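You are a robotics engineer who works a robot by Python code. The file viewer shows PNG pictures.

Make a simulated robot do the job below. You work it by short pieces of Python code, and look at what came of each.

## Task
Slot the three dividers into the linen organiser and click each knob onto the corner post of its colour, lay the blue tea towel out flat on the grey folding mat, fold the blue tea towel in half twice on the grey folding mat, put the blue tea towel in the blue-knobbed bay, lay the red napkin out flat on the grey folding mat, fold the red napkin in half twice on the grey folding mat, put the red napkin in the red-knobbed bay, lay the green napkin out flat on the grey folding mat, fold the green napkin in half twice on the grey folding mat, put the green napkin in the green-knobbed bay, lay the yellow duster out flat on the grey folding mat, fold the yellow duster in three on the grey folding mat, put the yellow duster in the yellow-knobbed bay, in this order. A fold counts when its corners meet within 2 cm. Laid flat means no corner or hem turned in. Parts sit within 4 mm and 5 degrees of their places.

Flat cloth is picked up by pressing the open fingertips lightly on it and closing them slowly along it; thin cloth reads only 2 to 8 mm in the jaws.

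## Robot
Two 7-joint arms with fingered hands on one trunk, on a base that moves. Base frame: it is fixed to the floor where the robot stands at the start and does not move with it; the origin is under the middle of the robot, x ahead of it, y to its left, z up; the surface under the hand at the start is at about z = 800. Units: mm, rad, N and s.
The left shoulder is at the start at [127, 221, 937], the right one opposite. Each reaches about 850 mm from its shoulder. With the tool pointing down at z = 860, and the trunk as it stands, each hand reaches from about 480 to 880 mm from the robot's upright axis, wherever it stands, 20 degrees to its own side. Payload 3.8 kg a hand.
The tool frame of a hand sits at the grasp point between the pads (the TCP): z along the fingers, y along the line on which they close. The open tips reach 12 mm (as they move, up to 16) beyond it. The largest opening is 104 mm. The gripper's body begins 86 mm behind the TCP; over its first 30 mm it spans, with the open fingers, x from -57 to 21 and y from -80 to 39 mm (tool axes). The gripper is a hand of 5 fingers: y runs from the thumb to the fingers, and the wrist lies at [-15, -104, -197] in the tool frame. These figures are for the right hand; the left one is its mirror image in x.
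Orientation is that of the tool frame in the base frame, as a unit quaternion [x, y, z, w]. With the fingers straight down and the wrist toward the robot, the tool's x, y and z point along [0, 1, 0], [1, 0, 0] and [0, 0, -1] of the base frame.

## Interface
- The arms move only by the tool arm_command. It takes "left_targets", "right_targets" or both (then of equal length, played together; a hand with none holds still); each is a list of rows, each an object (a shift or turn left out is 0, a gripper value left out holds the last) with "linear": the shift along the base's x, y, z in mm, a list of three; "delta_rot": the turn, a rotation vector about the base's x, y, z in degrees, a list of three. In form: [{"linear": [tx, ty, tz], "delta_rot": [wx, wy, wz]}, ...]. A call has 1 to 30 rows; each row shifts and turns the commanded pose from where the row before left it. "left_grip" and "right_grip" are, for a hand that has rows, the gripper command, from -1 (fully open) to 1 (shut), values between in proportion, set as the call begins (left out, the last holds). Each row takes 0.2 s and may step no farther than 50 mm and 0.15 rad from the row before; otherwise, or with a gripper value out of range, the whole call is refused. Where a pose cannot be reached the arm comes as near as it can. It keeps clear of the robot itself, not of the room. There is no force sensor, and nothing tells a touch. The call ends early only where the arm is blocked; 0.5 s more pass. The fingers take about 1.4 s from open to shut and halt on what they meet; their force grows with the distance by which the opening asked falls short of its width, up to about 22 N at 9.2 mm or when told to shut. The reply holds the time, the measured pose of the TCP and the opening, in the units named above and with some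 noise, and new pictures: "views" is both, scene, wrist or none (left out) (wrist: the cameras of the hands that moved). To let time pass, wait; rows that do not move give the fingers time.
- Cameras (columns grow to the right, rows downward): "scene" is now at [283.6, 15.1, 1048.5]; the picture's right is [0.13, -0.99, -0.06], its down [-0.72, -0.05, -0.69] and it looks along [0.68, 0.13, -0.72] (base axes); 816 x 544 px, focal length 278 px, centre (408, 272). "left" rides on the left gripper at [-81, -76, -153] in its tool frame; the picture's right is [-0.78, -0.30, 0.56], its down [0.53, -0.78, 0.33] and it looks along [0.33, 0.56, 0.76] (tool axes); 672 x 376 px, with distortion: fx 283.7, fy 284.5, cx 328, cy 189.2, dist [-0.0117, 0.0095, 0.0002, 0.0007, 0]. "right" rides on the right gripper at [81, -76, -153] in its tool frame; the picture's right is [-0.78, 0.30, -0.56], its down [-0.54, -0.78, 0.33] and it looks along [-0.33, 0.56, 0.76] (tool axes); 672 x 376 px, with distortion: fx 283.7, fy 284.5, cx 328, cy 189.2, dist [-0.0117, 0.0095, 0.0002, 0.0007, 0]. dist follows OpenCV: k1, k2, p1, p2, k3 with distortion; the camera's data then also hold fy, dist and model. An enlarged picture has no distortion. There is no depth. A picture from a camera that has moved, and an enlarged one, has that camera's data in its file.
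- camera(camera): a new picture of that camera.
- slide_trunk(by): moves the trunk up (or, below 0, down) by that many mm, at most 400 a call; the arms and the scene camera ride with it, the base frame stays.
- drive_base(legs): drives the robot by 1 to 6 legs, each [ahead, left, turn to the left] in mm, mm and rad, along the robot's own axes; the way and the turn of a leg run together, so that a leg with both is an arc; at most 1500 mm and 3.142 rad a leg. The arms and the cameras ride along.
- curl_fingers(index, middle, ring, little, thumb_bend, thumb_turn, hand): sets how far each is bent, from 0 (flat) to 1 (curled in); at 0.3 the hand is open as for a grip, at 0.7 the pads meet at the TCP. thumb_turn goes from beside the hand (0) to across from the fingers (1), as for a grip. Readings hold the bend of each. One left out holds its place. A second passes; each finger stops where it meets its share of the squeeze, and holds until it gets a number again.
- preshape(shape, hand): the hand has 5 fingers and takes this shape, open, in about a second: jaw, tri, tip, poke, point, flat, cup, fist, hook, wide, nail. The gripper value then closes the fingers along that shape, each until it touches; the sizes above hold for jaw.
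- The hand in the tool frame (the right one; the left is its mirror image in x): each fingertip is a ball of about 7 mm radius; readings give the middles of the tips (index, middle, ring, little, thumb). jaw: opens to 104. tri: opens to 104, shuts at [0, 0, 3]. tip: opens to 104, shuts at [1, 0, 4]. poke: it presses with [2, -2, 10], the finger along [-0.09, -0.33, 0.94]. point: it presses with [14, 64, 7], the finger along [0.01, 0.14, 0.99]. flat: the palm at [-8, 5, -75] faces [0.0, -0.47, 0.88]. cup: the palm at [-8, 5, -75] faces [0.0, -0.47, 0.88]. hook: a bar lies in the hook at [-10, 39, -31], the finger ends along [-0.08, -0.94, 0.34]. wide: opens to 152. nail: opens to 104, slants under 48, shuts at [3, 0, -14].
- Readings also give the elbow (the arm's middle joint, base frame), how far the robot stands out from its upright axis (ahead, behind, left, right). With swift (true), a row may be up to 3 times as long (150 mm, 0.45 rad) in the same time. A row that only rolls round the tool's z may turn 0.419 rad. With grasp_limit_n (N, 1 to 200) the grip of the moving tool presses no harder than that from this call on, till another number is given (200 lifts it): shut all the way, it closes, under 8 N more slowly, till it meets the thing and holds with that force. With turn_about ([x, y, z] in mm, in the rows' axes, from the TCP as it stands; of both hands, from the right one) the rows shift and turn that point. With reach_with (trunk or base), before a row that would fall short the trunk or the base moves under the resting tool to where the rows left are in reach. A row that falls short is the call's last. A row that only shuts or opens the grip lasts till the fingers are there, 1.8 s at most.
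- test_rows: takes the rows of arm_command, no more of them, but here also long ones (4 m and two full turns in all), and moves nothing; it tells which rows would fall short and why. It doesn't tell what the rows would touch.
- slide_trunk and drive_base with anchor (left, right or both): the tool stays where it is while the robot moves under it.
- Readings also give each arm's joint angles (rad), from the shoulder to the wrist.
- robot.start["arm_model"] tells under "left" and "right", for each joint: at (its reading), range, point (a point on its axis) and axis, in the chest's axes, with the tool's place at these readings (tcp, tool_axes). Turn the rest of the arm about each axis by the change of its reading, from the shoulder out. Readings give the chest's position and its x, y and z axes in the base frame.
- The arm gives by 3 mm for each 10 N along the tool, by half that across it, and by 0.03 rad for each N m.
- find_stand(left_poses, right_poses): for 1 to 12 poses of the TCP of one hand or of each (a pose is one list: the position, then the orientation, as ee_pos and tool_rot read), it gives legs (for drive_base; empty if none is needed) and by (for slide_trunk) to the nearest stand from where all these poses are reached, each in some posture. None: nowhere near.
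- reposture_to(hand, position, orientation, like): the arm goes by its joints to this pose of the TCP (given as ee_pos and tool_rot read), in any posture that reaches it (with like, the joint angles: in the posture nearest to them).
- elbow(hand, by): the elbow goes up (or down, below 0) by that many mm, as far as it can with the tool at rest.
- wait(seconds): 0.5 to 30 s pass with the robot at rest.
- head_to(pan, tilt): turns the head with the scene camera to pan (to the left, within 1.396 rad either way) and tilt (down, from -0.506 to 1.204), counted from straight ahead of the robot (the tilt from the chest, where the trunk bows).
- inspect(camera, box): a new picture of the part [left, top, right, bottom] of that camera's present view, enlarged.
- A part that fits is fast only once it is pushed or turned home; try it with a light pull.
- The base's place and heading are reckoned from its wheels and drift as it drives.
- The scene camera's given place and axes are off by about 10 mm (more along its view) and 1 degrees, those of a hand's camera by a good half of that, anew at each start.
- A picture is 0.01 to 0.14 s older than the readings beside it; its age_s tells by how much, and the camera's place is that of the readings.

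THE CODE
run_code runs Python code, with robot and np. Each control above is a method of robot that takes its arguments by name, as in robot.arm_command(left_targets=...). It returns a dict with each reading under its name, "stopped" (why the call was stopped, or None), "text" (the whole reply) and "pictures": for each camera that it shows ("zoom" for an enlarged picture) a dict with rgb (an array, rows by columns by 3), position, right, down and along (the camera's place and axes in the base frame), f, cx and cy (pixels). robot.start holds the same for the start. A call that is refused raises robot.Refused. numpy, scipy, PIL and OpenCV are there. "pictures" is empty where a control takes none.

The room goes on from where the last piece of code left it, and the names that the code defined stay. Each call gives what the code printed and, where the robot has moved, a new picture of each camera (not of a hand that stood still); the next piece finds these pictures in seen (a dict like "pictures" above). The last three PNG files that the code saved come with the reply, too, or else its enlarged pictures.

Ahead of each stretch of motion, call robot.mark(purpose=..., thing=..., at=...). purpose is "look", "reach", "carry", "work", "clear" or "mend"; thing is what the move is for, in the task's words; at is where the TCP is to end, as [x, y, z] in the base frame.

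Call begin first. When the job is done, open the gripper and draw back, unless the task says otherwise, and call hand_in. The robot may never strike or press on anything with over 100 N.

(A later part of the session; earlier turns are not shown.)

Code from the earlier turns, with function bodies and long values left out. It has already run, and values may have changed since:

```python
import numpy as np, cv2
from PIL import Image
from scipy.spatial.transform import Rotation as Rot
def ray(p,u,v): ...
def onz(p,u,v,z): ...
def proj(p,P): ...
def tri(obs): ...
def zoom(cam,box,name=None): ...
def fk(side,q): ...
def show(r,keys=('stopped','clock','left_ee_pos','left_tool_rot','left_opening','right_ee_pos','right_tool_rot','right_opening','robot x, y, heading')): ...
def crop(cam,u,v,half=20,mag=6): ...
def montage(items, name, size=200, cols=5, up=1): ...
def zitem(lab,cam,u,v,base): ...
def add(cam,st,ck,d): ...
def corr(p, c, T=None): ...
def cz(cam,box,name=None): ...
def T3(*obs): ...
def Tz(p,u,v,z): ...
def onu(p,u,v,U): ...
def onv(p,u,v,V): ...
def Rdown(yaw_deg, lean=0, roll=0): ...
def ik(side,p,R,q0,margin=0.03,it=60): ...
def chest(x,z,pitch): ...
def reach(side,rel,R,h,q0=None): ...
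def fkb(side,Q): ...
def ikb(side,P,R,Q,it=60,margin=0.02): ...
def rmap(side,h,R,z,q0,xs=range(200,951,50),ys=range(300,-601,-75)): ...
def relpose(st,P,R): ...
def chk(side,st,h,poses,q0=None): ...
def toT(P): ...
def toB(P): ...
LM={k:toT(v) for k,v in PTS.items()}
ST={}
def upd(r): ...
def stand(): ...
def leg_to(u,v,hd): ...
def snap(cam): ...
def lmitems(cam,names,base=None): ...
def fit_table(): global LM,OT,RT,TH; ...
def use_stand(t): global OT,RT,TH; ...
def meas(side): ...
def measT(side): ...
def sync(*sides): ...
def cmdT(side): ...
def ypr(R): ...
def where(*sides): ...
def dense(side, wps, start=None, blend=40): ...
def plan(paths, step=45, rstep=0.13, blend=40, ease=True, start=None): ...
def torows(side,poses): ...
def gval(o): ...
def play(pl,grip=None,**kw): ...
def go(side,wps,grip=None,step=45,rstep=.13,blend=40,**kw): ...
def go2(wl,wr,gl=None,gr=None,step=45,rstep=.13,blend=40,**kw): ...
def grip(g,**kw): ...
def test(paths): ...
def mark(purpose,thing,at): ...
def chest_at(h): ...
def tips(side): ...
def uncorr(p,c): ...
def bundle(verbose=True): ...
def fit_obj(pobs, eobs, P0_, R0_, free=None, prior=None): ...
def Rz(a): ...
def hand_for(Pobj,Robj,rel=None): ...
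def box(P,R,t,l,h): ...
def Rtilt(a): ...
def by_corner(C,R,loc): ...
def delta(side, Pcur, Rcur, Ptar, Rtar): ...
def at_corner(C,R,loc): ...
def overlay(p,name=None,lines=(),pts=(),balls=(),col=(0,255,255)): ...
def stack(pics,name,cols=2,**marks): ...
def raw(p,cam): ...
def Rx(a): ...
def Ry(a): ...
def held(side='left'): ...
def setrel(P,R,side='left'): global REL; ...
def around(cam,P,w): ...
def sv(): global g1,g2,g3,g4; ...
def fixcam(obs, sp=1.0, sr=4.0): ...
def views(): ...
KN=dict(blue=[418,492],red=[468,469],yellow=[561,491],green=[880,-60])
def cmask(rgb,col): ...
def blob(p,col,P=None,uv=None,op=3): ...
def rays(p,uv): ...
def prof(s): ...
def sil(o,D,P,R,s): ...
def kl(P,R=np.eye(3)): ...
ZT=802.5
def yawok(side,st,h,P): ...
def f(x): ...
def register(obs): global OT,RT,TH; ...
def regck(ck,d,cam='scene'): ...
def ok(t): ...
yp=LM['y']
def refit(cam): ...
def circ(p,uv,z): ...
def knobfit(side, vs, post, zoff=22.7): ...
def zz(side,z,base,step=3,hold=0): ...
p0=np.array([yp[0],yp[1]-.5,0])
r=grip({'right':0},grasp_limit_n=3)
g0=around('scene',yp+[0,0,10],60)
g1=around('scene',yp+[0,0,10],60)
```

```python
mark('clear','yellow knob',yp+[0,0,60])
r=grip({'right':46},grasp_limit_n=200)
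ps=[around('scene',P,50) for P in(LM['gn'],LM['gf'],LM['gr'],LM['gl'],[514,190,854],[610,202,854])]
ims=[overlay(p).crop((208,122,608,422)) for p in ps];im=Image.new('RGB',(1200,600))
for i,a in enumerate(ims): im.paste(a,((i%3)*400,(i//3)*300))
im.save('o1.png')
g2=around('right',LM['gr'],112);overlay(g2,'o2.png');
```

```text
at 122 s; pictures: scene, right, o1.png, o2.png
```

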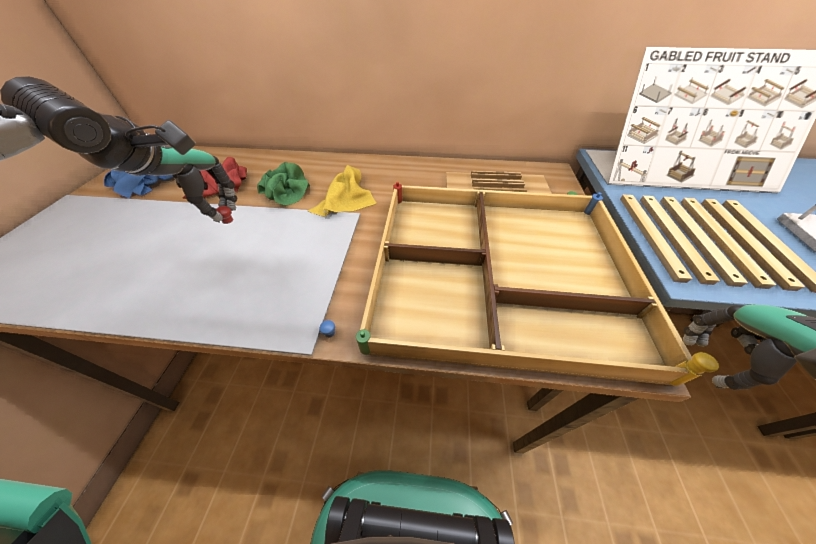

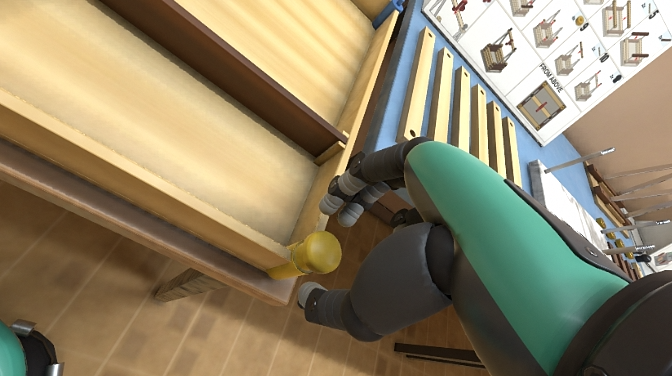

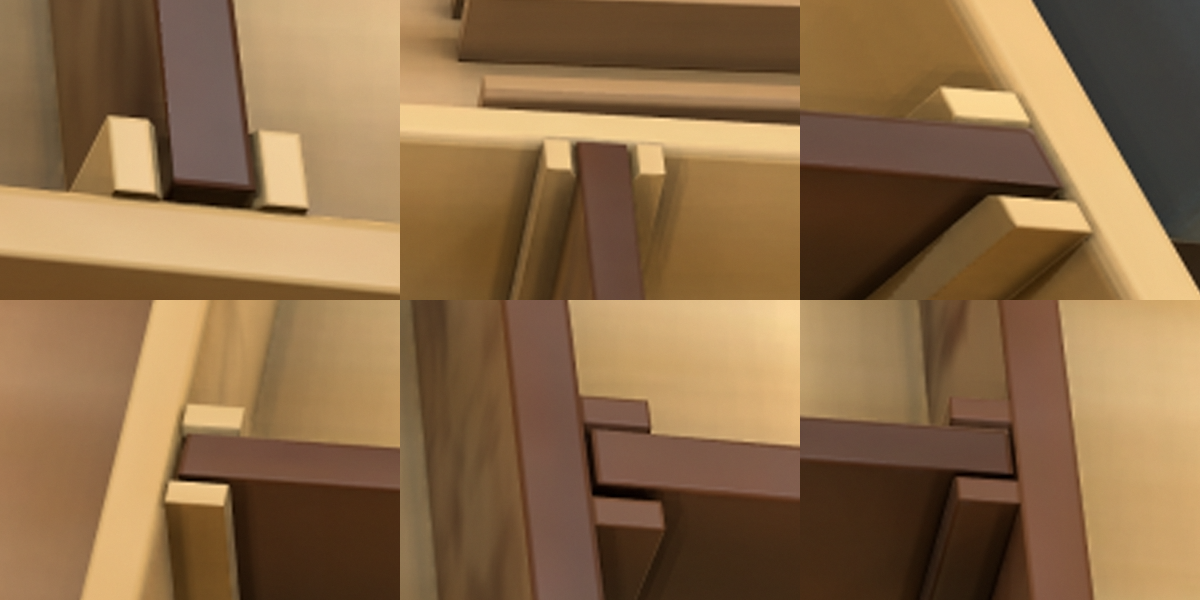

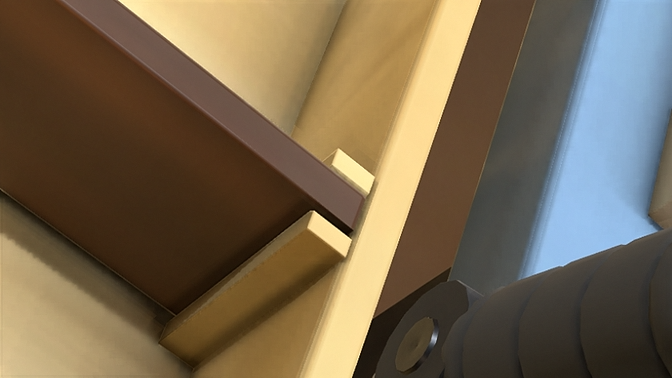

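```python
k=np.array(KN['blue']+[825.]);RK=Rdown(35)
wp=[(yp+[0,0,70],None),([520,-70,940],Rdown(0)),([550,170,940],Rdown(10)),(k+[0,0,105],RK),(k+[0,0,35],RK)]
t=test({'right':wp+[(k,RK),(k+[0,0,100],RK),([560,250,950],Rdown(0))]})
if ok(t):
    mark('reach','blue knob',k)
    r=go('right',wp,grip=48,blend=50);where('right')
    g1=around('scene',k+[0,0,15],160);g2=around('right',k+[0,0,15],260)
    stack([g1,g2],'o1.png',2,lines=kl(KN['blue']+[ZT]),balls=[(t,7) for t in tips('right')])
```

```text
every row is in reach
right T [417.3 495.4 860.6] ypr [35.1  0.   0.2] cmd [417.3 492.3 860. ] open 46.9 elbow [ 362.   97. 1063.] q [1.431, 0.056, -1.6, 1.773, -2.447, 1.307, -1.957]
at 126 s; pictures: scene, right, o1.png
```

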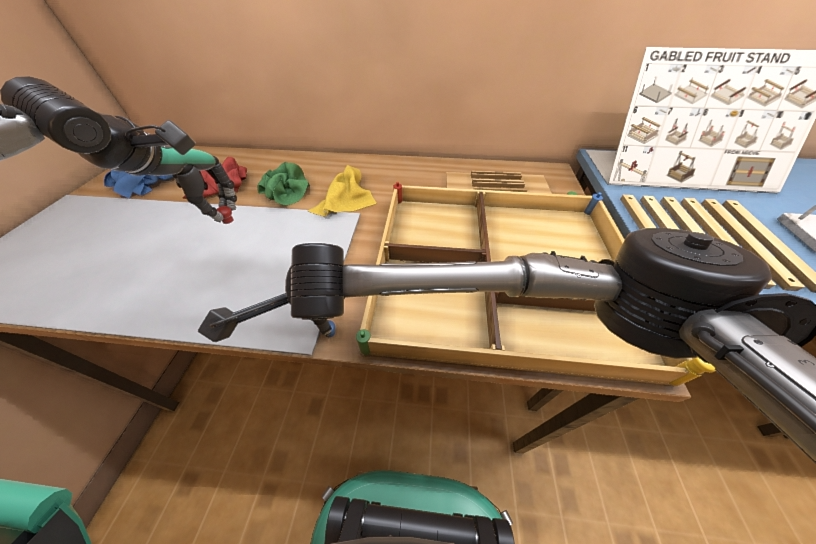

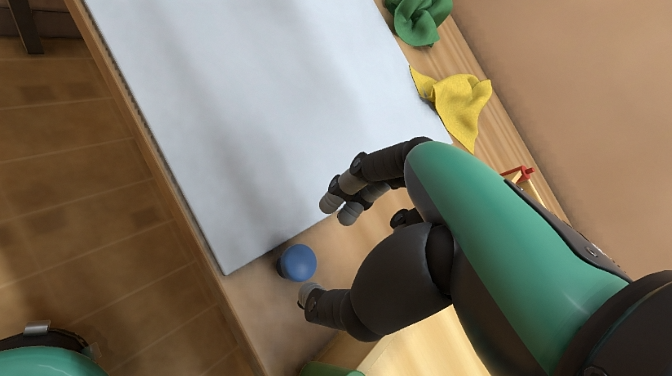

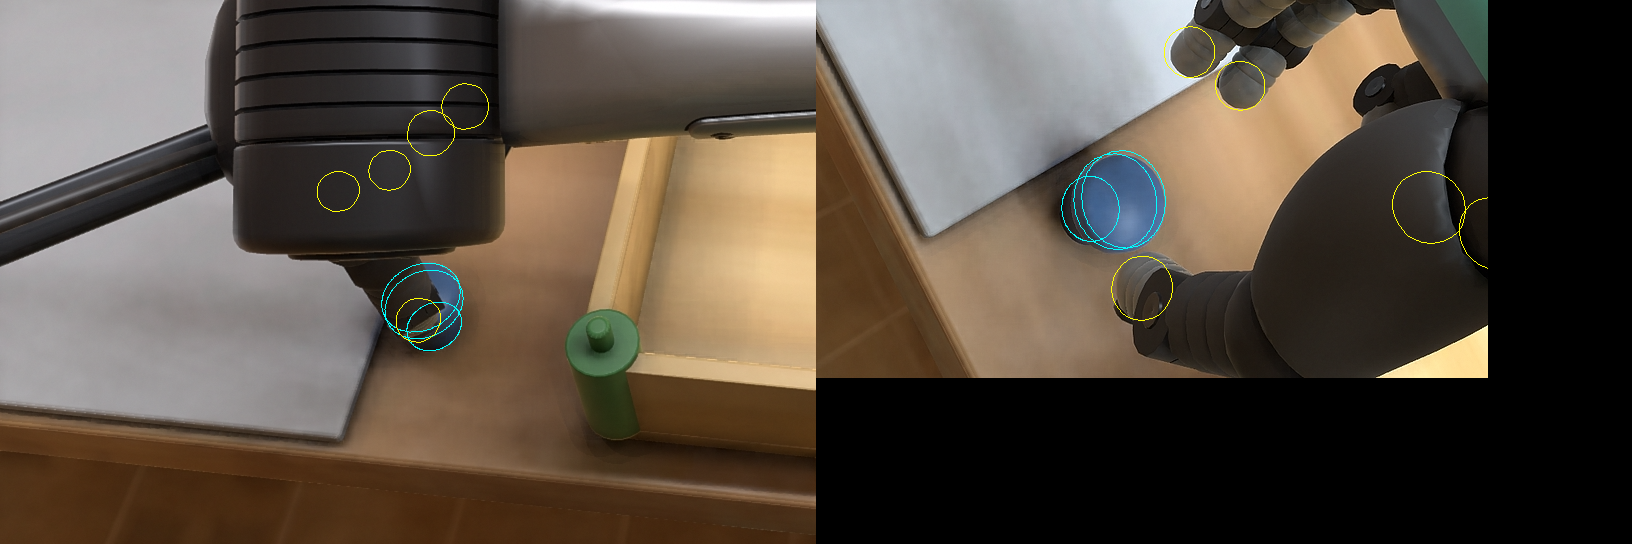

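```python
r=go('right',[(k+[0.3,-1.5,0],RK)],step=16);where('right')
r=grip({'right':0});print(r['right_opening'],r['right_fingertips'])
mark('carry','blue knob',LM['b']+[0,0,30])
a=plan({'right':[(k+[0,-1,20],None)]},step=10)['right']
b=plan({'right':[(k+[0,0,115],RK),([600,130,950],Rdown(-15))]},start={'right':a[-1]},blend=60)['right']
r=play({'right':a+b})
r=upd(robot.drive_base(legs=[leg_to(160,255,0)]));sync();print(stand(),r['left_opening'],r['right_opening']);where()
ckS=montage(lmitems('scene',['g','r','b','mnr','gf','gn']),'m_s.png',size=170,cols=6,up=1)
```

```text
right T [418.1 493.  824.4] ypr [35.1  0.   0.2] cmd [417.6 490.8 825. ] open 46.9 elbow [ 360.   90. 1049.] q [1.389, 0.063, -1.662, 1.744, -2.508, 1.246, -1.936]
17.7 [[9.3, 15.1, 3.9], [-8.8, 12.8, 4.5], [-25.1, -7.2, -58.1], [-35.4, -8.0, -64.6], [0.2, -18.6, 3.0]]
[166.75 256.47   0.04] 16.4 15.9
left T [697.5 656.2 959.3] ypr [0.2 0.  0.3] cmd [697.5 656.2 959.3] open 16.4 elbow [ 275.  765. 1156.] q [2.021, 1.463, -1.862, 1.85, 1.323, -0.983, 0.469]
right T [740.1  84.3 951.6] ypr [-14.9  -0.1   0.1] cmd [740.1  84.3 951.6] open 15.9 elbow [ 435. -162. 1107.] q [1.527, 0.834, -1.339, 1.852, -2.276, 1.485, -1.895]
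at 135 s; pictures: scene, right, left, m_s.png
```

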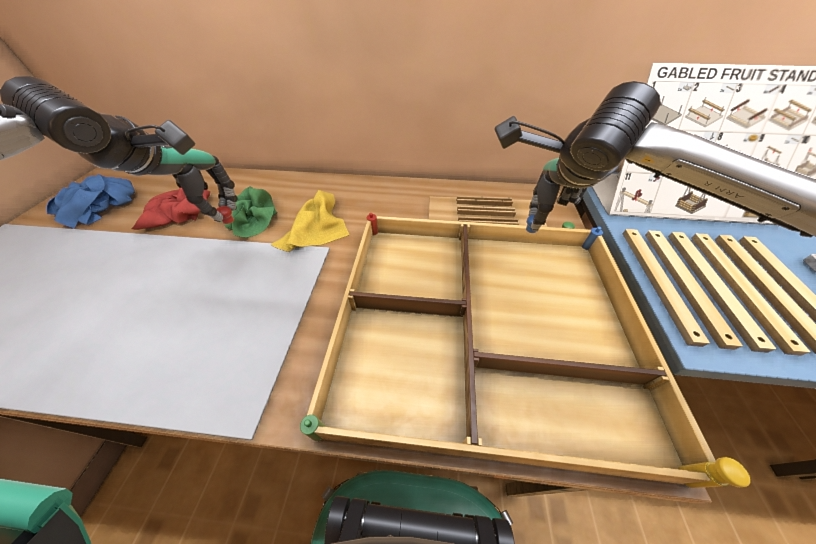

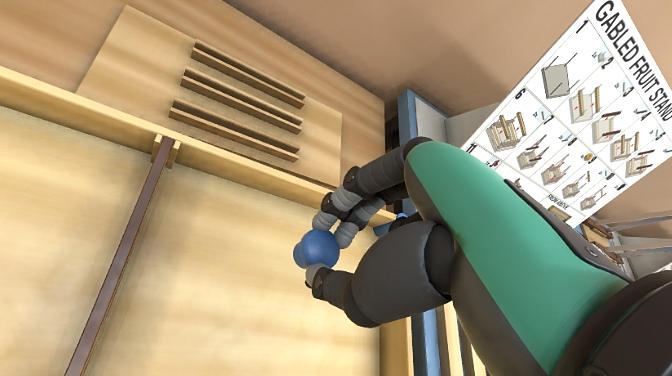

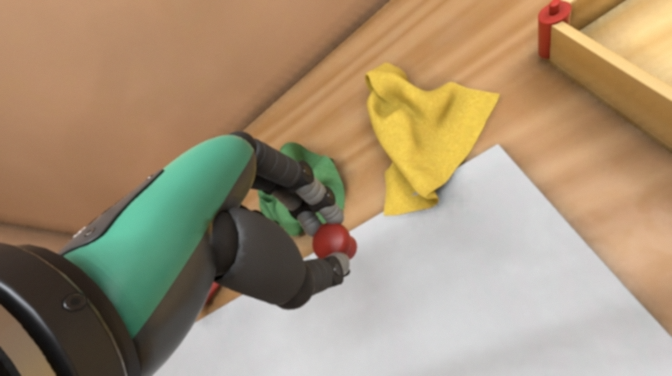

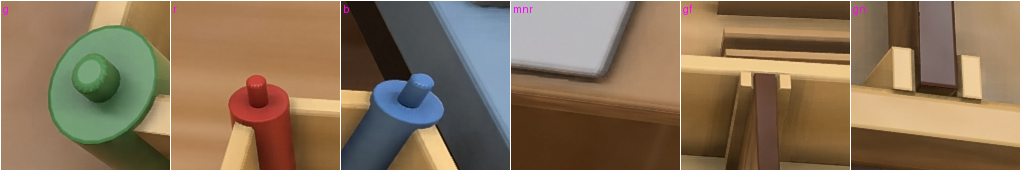

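```python
regck(ckS,dict(g=(90,70),r=(256,80),b=(423,81),mnr=(602,75)))
rp,bp=LM['r'],LM['b']
wl=[(rp+[-10,25,75],Rdown(-15)),(rp+[0,0,32],Rdown(-15))];wr=[(bp+[-10,15,75],Rdown(-60)),(bp+[0,0,32],Rdown(-60))]
gk=np.array(KN['green']+[825.])
t=test({'left':wl+[(rp+[0,0,5],None),(None,None),(None,None)],'right':wr+[(bp+[0,0,5],None),(gk+[0,0,80],Rdown(-50)),(gk,None)]})
mark('carry','red knob and blue knob',bp+[0,0,32])
r=go2(wl,wr,blend=25);where()
g1=around('scene',rp+[0,0,12],60);g2=around('left',rp+[0,0,18],130);g3=around('scene',bp+[0,0,12],60);g4=around('right',bp+[0,0,18],130)
stack([g1,g2],'o1.png',2);stack([g3,g4],'o2.png',2)
```

```text
shift [ 2.41 -0.99  0.23] res [ 0.1  0.5  0.2  0.3  0.  -0.4 -0.3 -0.5] stand [164.15 256.81   0.03]
every row is in reach
left T [829.4 415.4 898.4] ypr [-15.   -0.    0.2] cmd [830.  416.  899.7] open 15.5 elbow [ 464.  637. 1157.] q [1.808, 0.663, -1.85, 1.365, 1.339, -0.799, 0.588]
right T [830.4 -93.5 898.4] ypr [-59.9  -0.1  -0.1] cmd [830.2 -94.1 899.8] open 14.5 elbow [ 457. -126. 1099.] q [1.511, 0.688, -1.365, 1.148, -2.386, 1.527, -1.639]
at 137 s; pictures: scene, right, left, o1.png, o2.png
```

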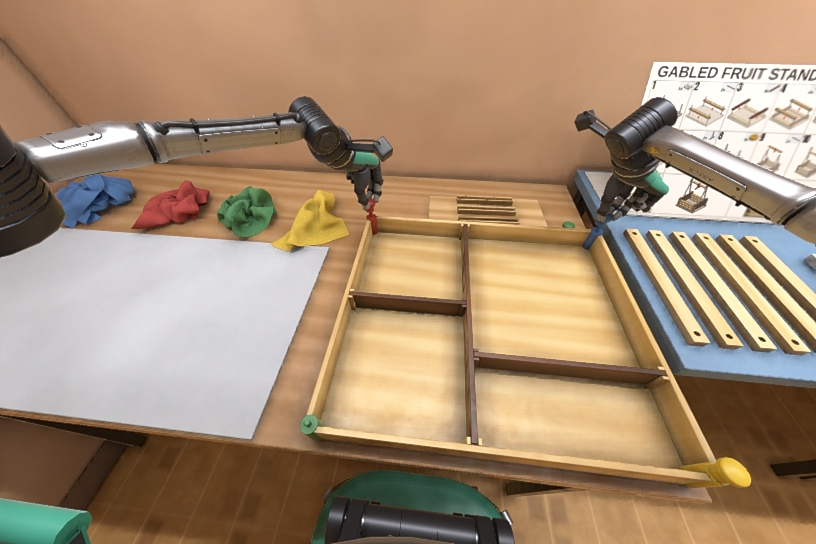

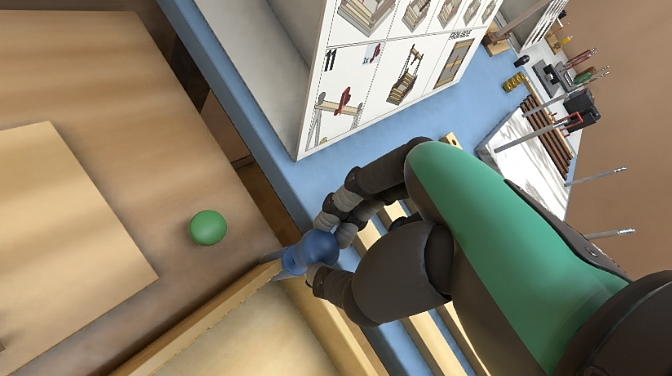

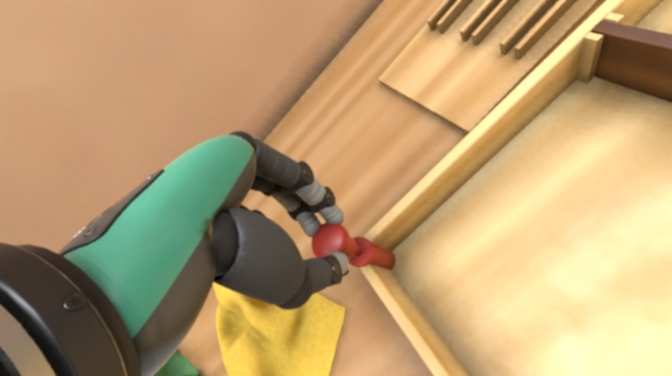

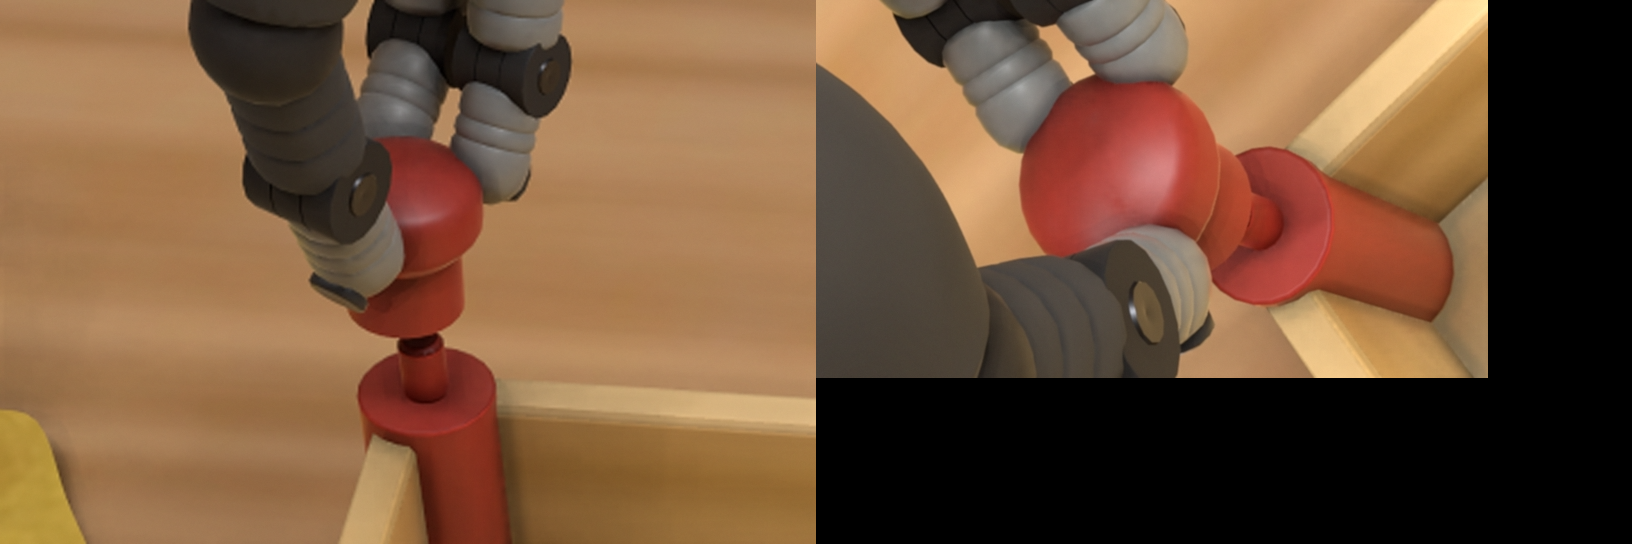

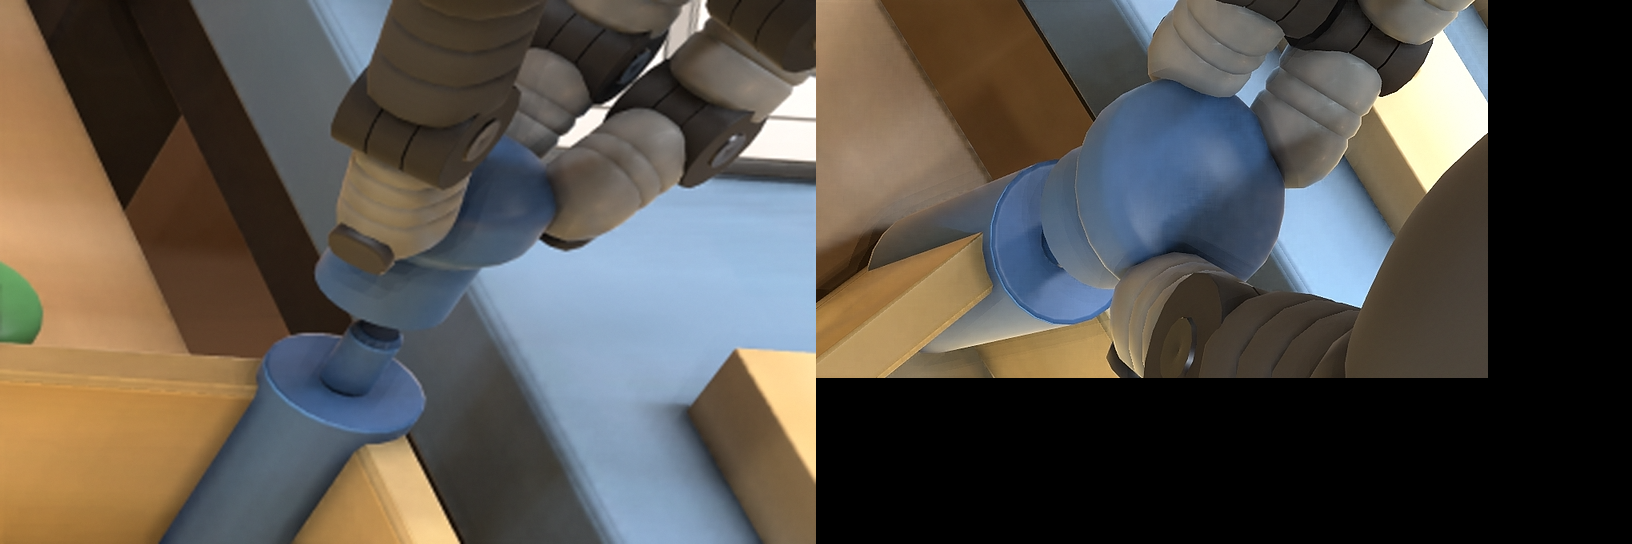

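```python
KS=np.array([10,15.5,13.9,13.9,22.5,27.7])
PkL,RkL=knobfit('left',[(g1,[(350,313),(365,327),(385,335),(405,338),(430,334),(452,322),(464,303),(463,275),(481,225),(483,200),(472,172),(450,150),(420,139),(395,138),(470,250)],[(358,395),(368,372),(395,355),(455,351),(482,364),(496,388),(485,415),(455,432),(425,436),(375,422)]),
(g2,[(436,200),(431,175),(418,153),(432,230),(415,255),(398,268),(204,185),(208,215),(225,245),(225,125),(255,90),(370,98),(392,125),(402,150)],[(425,155),(452,148),(485,156),(508,180),(518,215),(510,265),(485,293),(450,304),(420,299),(398,283)])],rp,23)
PkR,RkR=knobfit('right',[(g3,[(315,275),(325,297),(350,316),(385,328),(415,331),(440,322),(452,308),(468,283),(322,250),(520,255),(548,225),(555,200),(548,170),(520,143)],[(262,365),(272,345),(300,335),(330,335),(405,366),(424,395),(420,418),(395,433),(350,430),(300,412),(272,388)]),
(g4,[(225,215),(230,185),(245,160),(232,245),(250,272),(280,288),(266,145),(283,112),(310,90),(335,80),(468,200),(462,240),(445,265),(440,115)],[(172,240),(180,205),(200,175),(235,161),(180,280),(205,310),(245,324),(275,321),(295,309)])],bp,22.5)
stack([g1,g3],'o1.png',2,lines=kl(PkL,RkL)+kl(PkR,RkR))
```

```text
post seen [828.61 415.6 ] r 11.9
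 post seen [828.34 414.15] r 11.8
knob base [831.54 417.83 876.7 ] minus pin [1.51 1.86 9.03] tilt x,y [ 2.16 -7.03] rms 0.49 in hand [ 2.86  1.43 21.7 ]
 post seen [828.92 -93.27] r 12.2
 post seen [827.56 -93.28] r 12.0
knob base [832.69 -92.45 875.3 ] minus pin [2.45 1.65 7.5 ] tilt x,y [-1.3   0.88] rms 0.35 in hand [ 2.55  0.29 23.1 ]
at 137 s; pictures: o1.png
```

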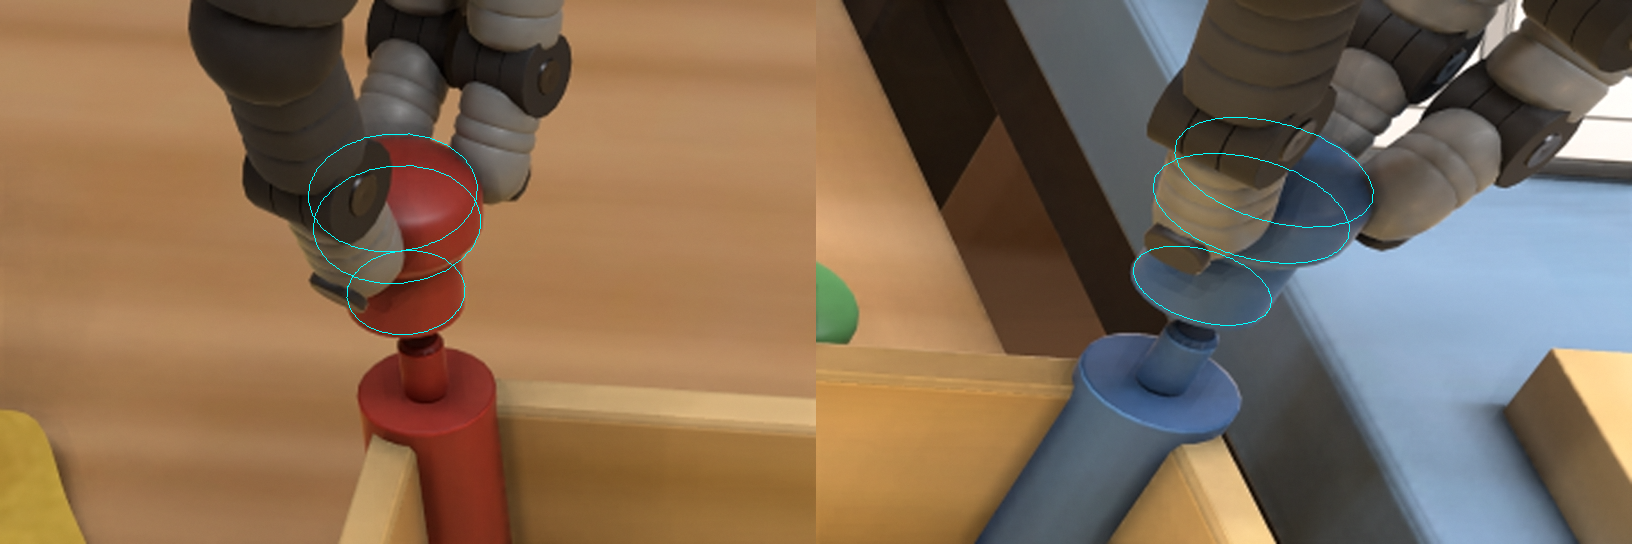

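```python
mark('work','red knob and blue knob',bp+[0,0,13])
RkL8=Rot.from_rotvec(.85*Rot.from_matrix(RkL).as_rotvec()).as_matrix()
wl1=delta('left',PkL,RkL8,[rp[0],rp[1],872],np.eye(3));wr1=delta('right',PkR,RkR,[bp[0],bp[1],872],np.eye(3))
r=go2([wl1],[wr1],step=4,rstep=.04);where()
r=go2([(wl1[0]+[0,0,-9],None)],[(wr1[0]+[0,0,-9],None)],step=2.5);where()
g1=around('scene',rp+[0,0,8],60);g2=around('left',rp+[0,0,8],130);g3=around('scene',bp+[0,0,8],60);g4=around('right',bp+[0,0,8],130)
stack([g1,g2],'o1.png',2,lines=kl([rp[0],rp[1],862]));stack([g3,g4],'o2.png',2,lines=kl([bp[0],bp[1],862]))
```

```text
left T [831.1 413.7 894.5] ypr [-15.2  -5.1  -3.3] cmd [830.9 414.9 895.1] open 15.5 elbow [ 471.  623. 1152.] q [1.772, 0.613, -1.799, 1.234, 1.504, -0.864, 0.44]
right T [827.6 -96.6 897.5] ypr [-60.   -0.7   1.2] cmd [827.4 -96.3 896.4] open 14.5 elbow [ 452. -135. 1097.] q [1.497, 0.716, -1.356, 1.183, -2.382, 1.511, -1.62]
left T [830.7 414.4 886. ] ypr [-15.1  -5.   -3.4] cmd [830.9 414.9 886.1] open 15.5 elbow [ 471.  620. 1146.] q [1.756, 0.609, -1.801, 1.227, 1.496, -0.852, 0.442]
right T [827.  -96.  893.2] ypr [-59.9  -0.4   1.5] cmd [827.4 -96.3 887.4] open 15.4 elbow [ 450. -131. 1097.] q [1.491, 0.716, -1.36, 1.183, -2.388, 1.501, -1.611]
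at 140 s; pictures: scene, right, left, o1.png, o2.png
```

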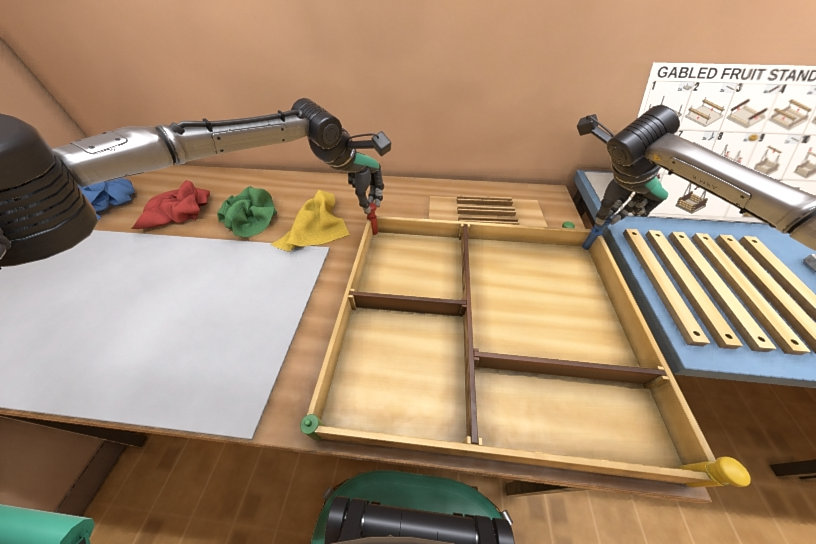

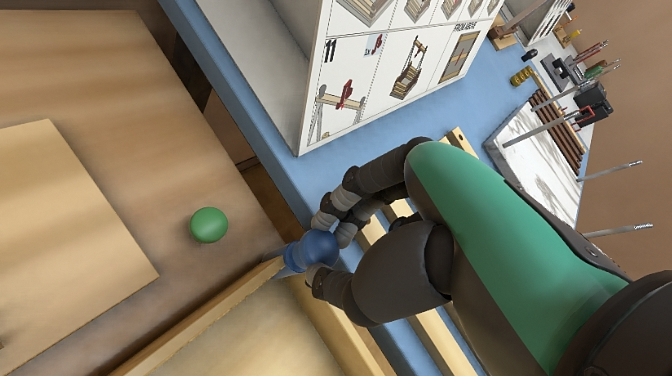

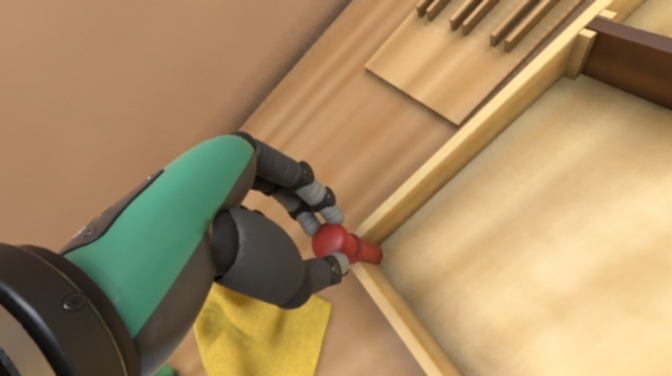

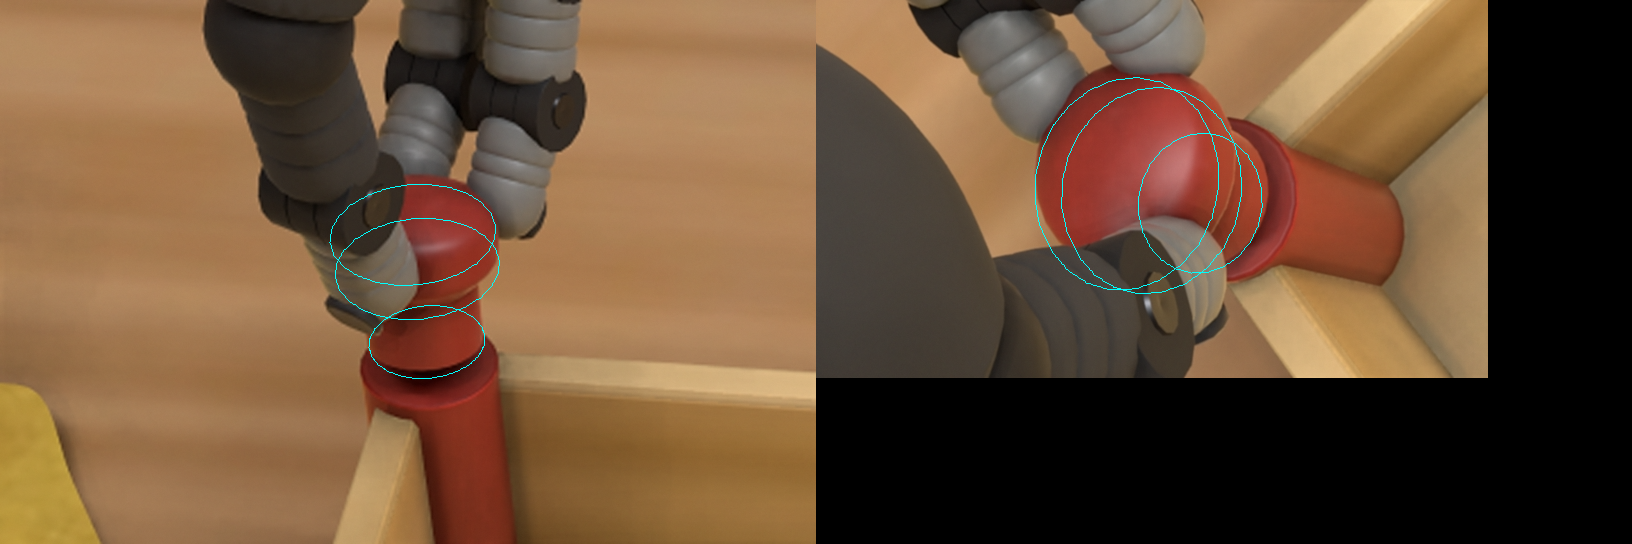

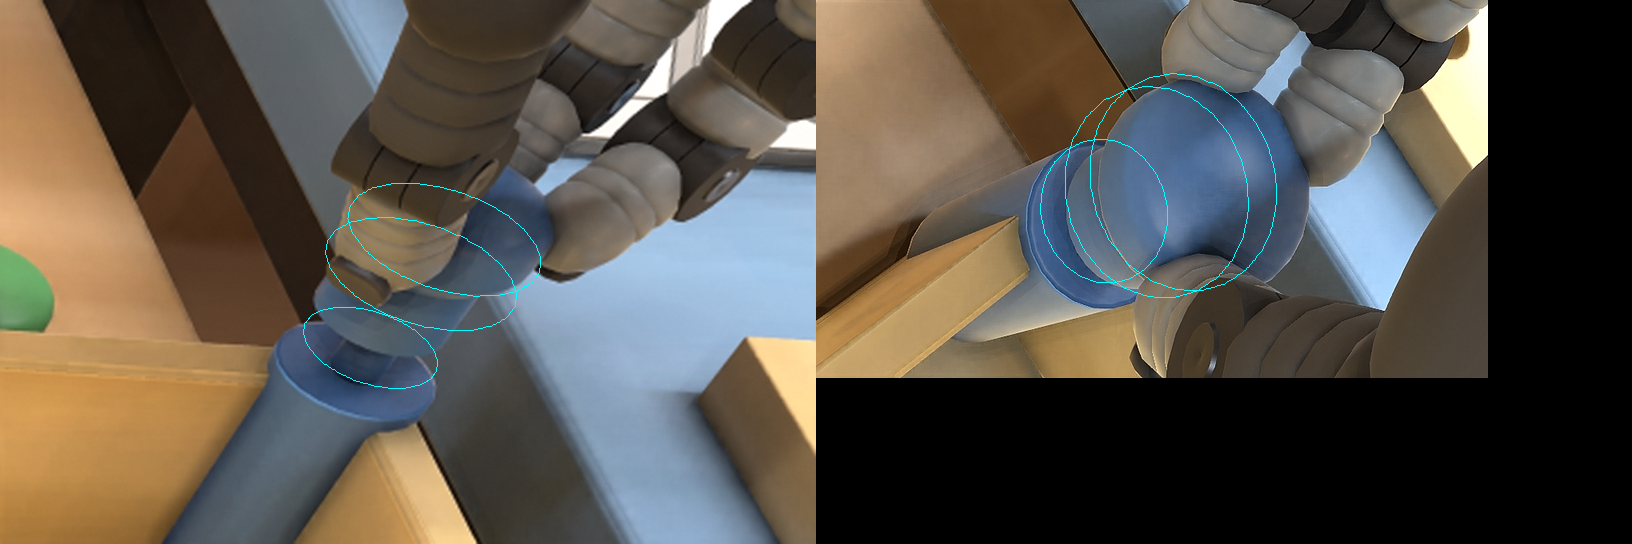

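```python
PkR,RkR=knobfit('right',[(g3,[(314,300),(325,325),(350,343),(385,355),(415,358),(440,350),(460,310),(320,278),(520,282),(548,250),(554,225),(547,195),(520,168)],[(272,355),(282,335),(305,323),(425,362),(435,385),(430,408),(405,422),(360,420),(310,402),(282,378)]),
(g4,[(250,215),(255,185),(268,160),(257,245),(275,272),(305,290),(290,145),(308,112),(335,88),(360,79),(493,205),(486,245),(468,272),(465,115)],[(207,225),(215,185),(235,157),(270,141),(215,262),(240,293),(280,307),(312,303)])],bp,25)
```

```text
post seen [828.5  -92.96] r 12.4
 post seen [828.67 -94.36] r 11.7
knob base [830.23 -92.67 869.84] minus pin [-0.01  1.43  2.04] tilt x,y [-1.46  0.23] rms 0.42 in hand [ 3.85 -1.08 23.48]
at 140 s; pictures: none, as the robot has not moved
```

```python
pl_,_=cmdT('left');pr_,_=cmdT('right')
r=go2([(pl_+[0,0,-4],None),(pl_+[0,0,-8],None),(pl_+[0,0,-12.5],None)],[(pr_+[0,-.5,6],None),(pr_+[.2,-1.8,6],None),(pr_+[.2,-1.8,-1],None)],step=2.5,blend=0);where()
g1=around('scene',rp+[0,0,8],60);g3=around('scene',bp+[0,0,8],60)
stack([g1,g3],'o1.png',2,lines=kl([rp[0],rp[1],857.3])+kl([bp[0],bp[1],862]))
```

```text
left T [830.6 412.7 881.4] ypr [-15.1  -4.7  -3.3] cmd [830.9 414.9 873.6] open 15.8 elbow [ 470.  622. 1146.] q [1.742, 0.607, -1.799, 1.223, 1.482, -0.836, 0.447]
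right T [828.2 -97.7 886.9] ypr [-59.8  -0.7   1.2] cmd [827.6 -98.1 886.4] open 14.6 elbow [ 449. -133. 1096.] q [1.484, 0.71, -1.363, 1.169, -2.386, 1.491, -1.613]
at 143 s; pictures: scene, right, left, o1.png
```

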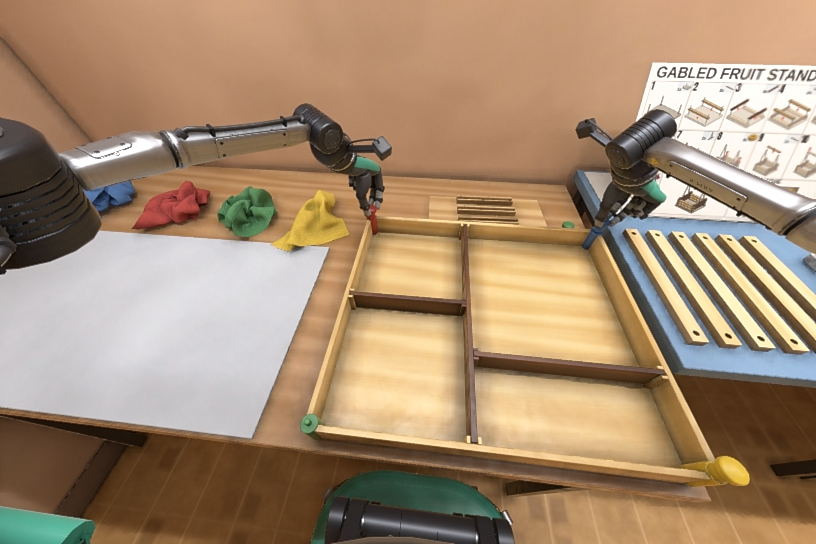

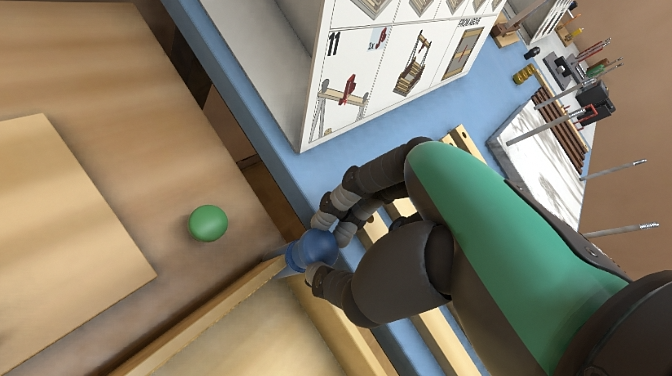

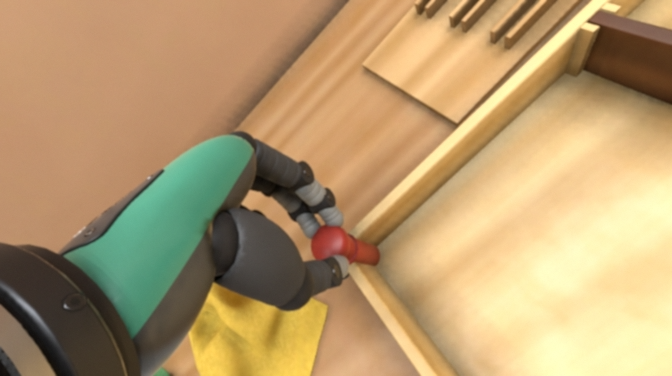

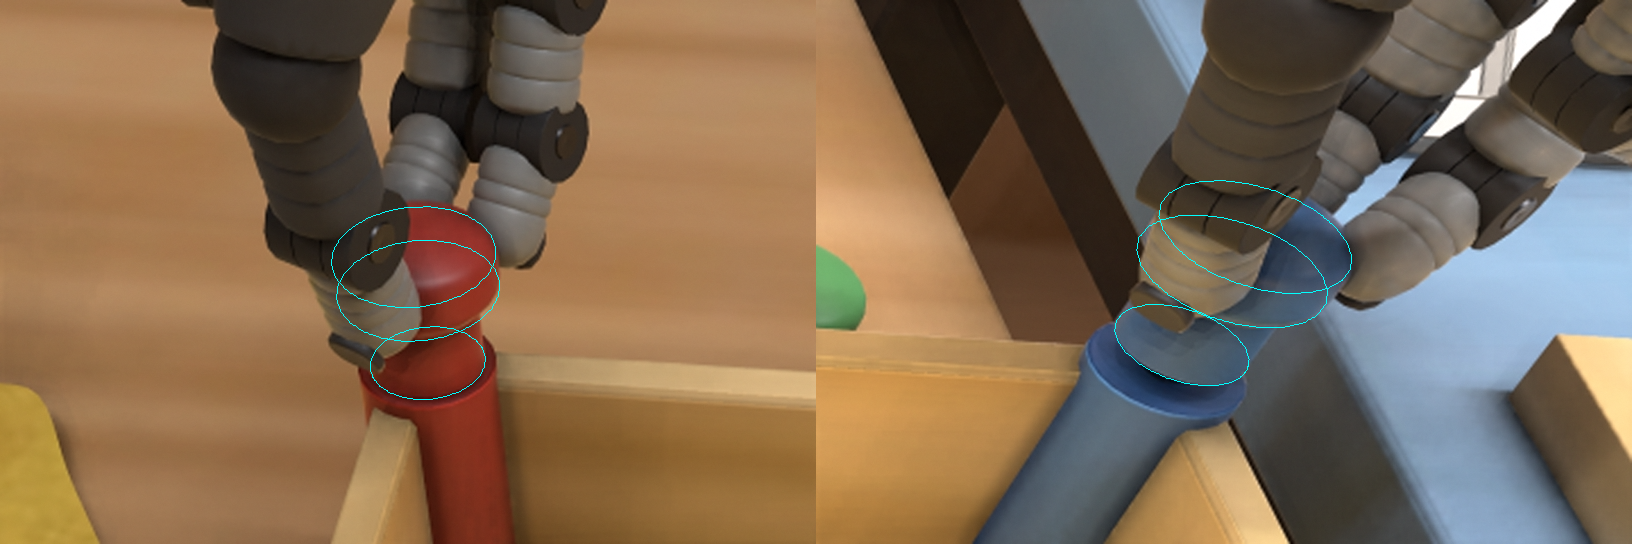

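```python
pl_,_=cmdT('left');pr_,_=cmdT('right')
r=go2([(pl_+[0,0,3],None),(pl_+[0,0,6],None),(None,None)],[(pr_+[0,0,-6],None),(pr_+[0,0,-12.5],None),(None,None)],step=2.5,blend=0);where()
ga=around('scene',bp+[0,0,8],60)
pr2,_=cmdT('right')
r=go2([(pl_+[0,0,6.5],None)],[(pr2+[0,0,6],None)],step=4)
r=play({sd:[cmdT(sd)]*3 for sd in('left','right')},{'left':0,'right':0},grasp_limit_n=3);where()
g1=around('scene',rp+[0,0,8],60);g3=around('scene',bp+[0,0,8],60)
r=go2([(pl_+[0,0,12],None)],[(pr2+[0,0,11.5],None)],step=2);where()
g2=around('scene',rp+[0,0,8],60);g4=around('scene',bp+[0,0,8],60)
ims=[overlay(p,None,kl([rp[0],rp[1],857.3])[:1]+kl([bp[0],bp[1],857.3])[:1]).crop((230,130,630,480)) for p in(g1,g2,ga,g3,g4)];im=Image.new('RGB',(1200,700))
for i,a in zip((1,2,3,4,5),ims): im.paste(a,((i%3)*400,(i//3)*350))
im.save('o1.png')
```

```text
left T [829.5 414.9 882.5] ypr [-15.2  -4.8  -3.4] cmd [830.9 414.9 879.6] open 15.5 elbow [ 471.  619. 1147.] q [1.749, 0.6, -1.82, 1.216, 1.499, -0.826, 0.442]
right T [826.7 -98.5 881.7] ypr [-60.   -0.4   1.8] cmd [827.6 -98.1 873.9] open 15.6 elbow [ 450. -133. 1094.] q [1.47, 0.707, -1.368, 1.159, -2.393, 1.468, -1.606]
left T [830.6 414.7 880.6] ypr [-15.2  -5.1  -3.2] cmd [830.9 414.9 880.1] open 19.2 elbow [ 471.  619. 1147.] q [1.749, 0.6, -1.82, 1.215, 1.503, -0.829, 0.44]
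right T [828.6 -97.6 882.4] ypr [-59.6  -0.5   1.6] cmd [827.6 -98.1 879.9] open 16.8 elbow [ 450. -133. 1096.] q [1.473, 0.71, -1.368, 1.164, -2.389, 1.473, -1.609]
left T [830.4 415.5 886.1] ypr [-15.2  -5.2  -3.2] cmd [830.9 414.9 885.6] open 17.0 elbow [ 469.  621. 1152.] q [1.758, 0.607, -1.815, 1.223, 1.504, -0.841, 0.44]
right T [827.9 -98.  887.9] ypr [-60.   -0.4   1.2] cmd [827.6 -98.1 885.4] open 17.4 elbow [ 449. -135. 1099.] q [1.48, 0.714, -1.367, 1.175, -2.386, 1.487, -1.609]
at 148 s; pictures: scene, left, o1.png
```

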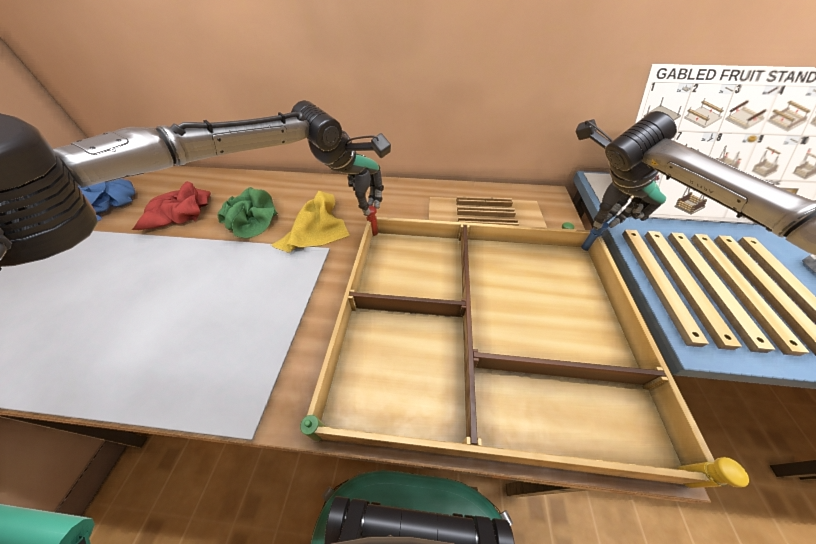

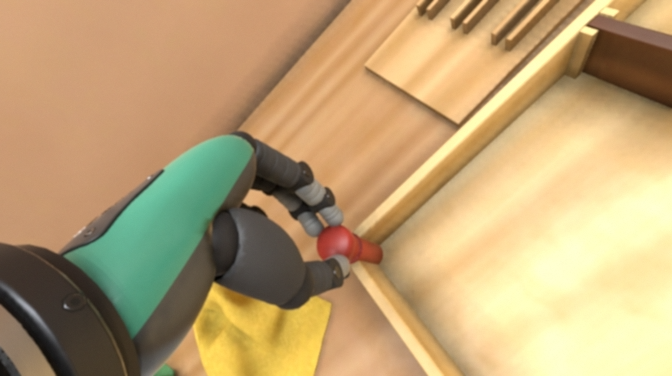

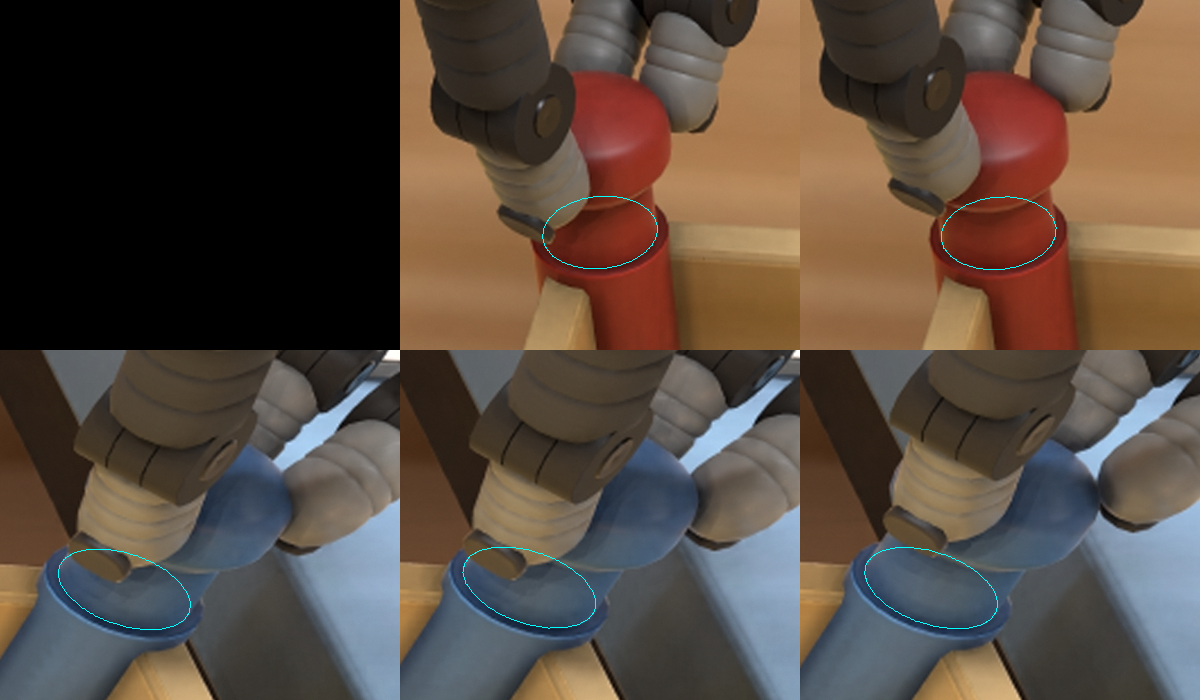

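```python
gk=np.array(KN['green']+[825.]);RK=Rdown(-52)
mark('reach','green knob and short divider',gk)
r=grip({'left':44,'right':46},grasp_limit_n=200)
pl_,_=cmdT('left');pr_,_=cmdT('right')
wl=[(pl_+[0,0,40],None),([640,315,920],Rdown(-5)),([611,308,872],Rdown(-2))];wr=[(pr_+[0,0,35],None),(gk+[0,0,95],RK),(gk+[0,0,48],RK)]
t=test({'left':wl+[([611,308,840],None)],'right':wr+[(gk,None)]})
if ok(t):
    r=go2(wl,wr,gl=34,blend=25);where()
    g1=around('scene',gk+[0,0,15],110);g2=around('right',gk+[0,0,15],300)
    stack([g1,g2],'o1.png',2,lines=kl(KN['green']+[ZT]),balls=[(t,7) for t in tips('right')])
```

```text
every row is in reach
left T [610.8 308.6 872.8] ypr [-2.   0.1  0.1] cmd [611. 308. 872.] open 32.8 elbow [ 459.  637. 1170.] q [1.866, 0.665, -1.957, 2.192, 0.82, -1.276, 1.688]
right T [884.2 -62.8 873.6] ypr [-51.9  -0.1  -0.1] cmd [885.6 -63.4 873. ] open 45.2 elbow [ 490.  -64. 1100.] q [1.52, 0.442, -1.391, 0.763, -2.382, 1.309, -1.822]
at 152 s; pictures: scene, right, left, o1.png
```

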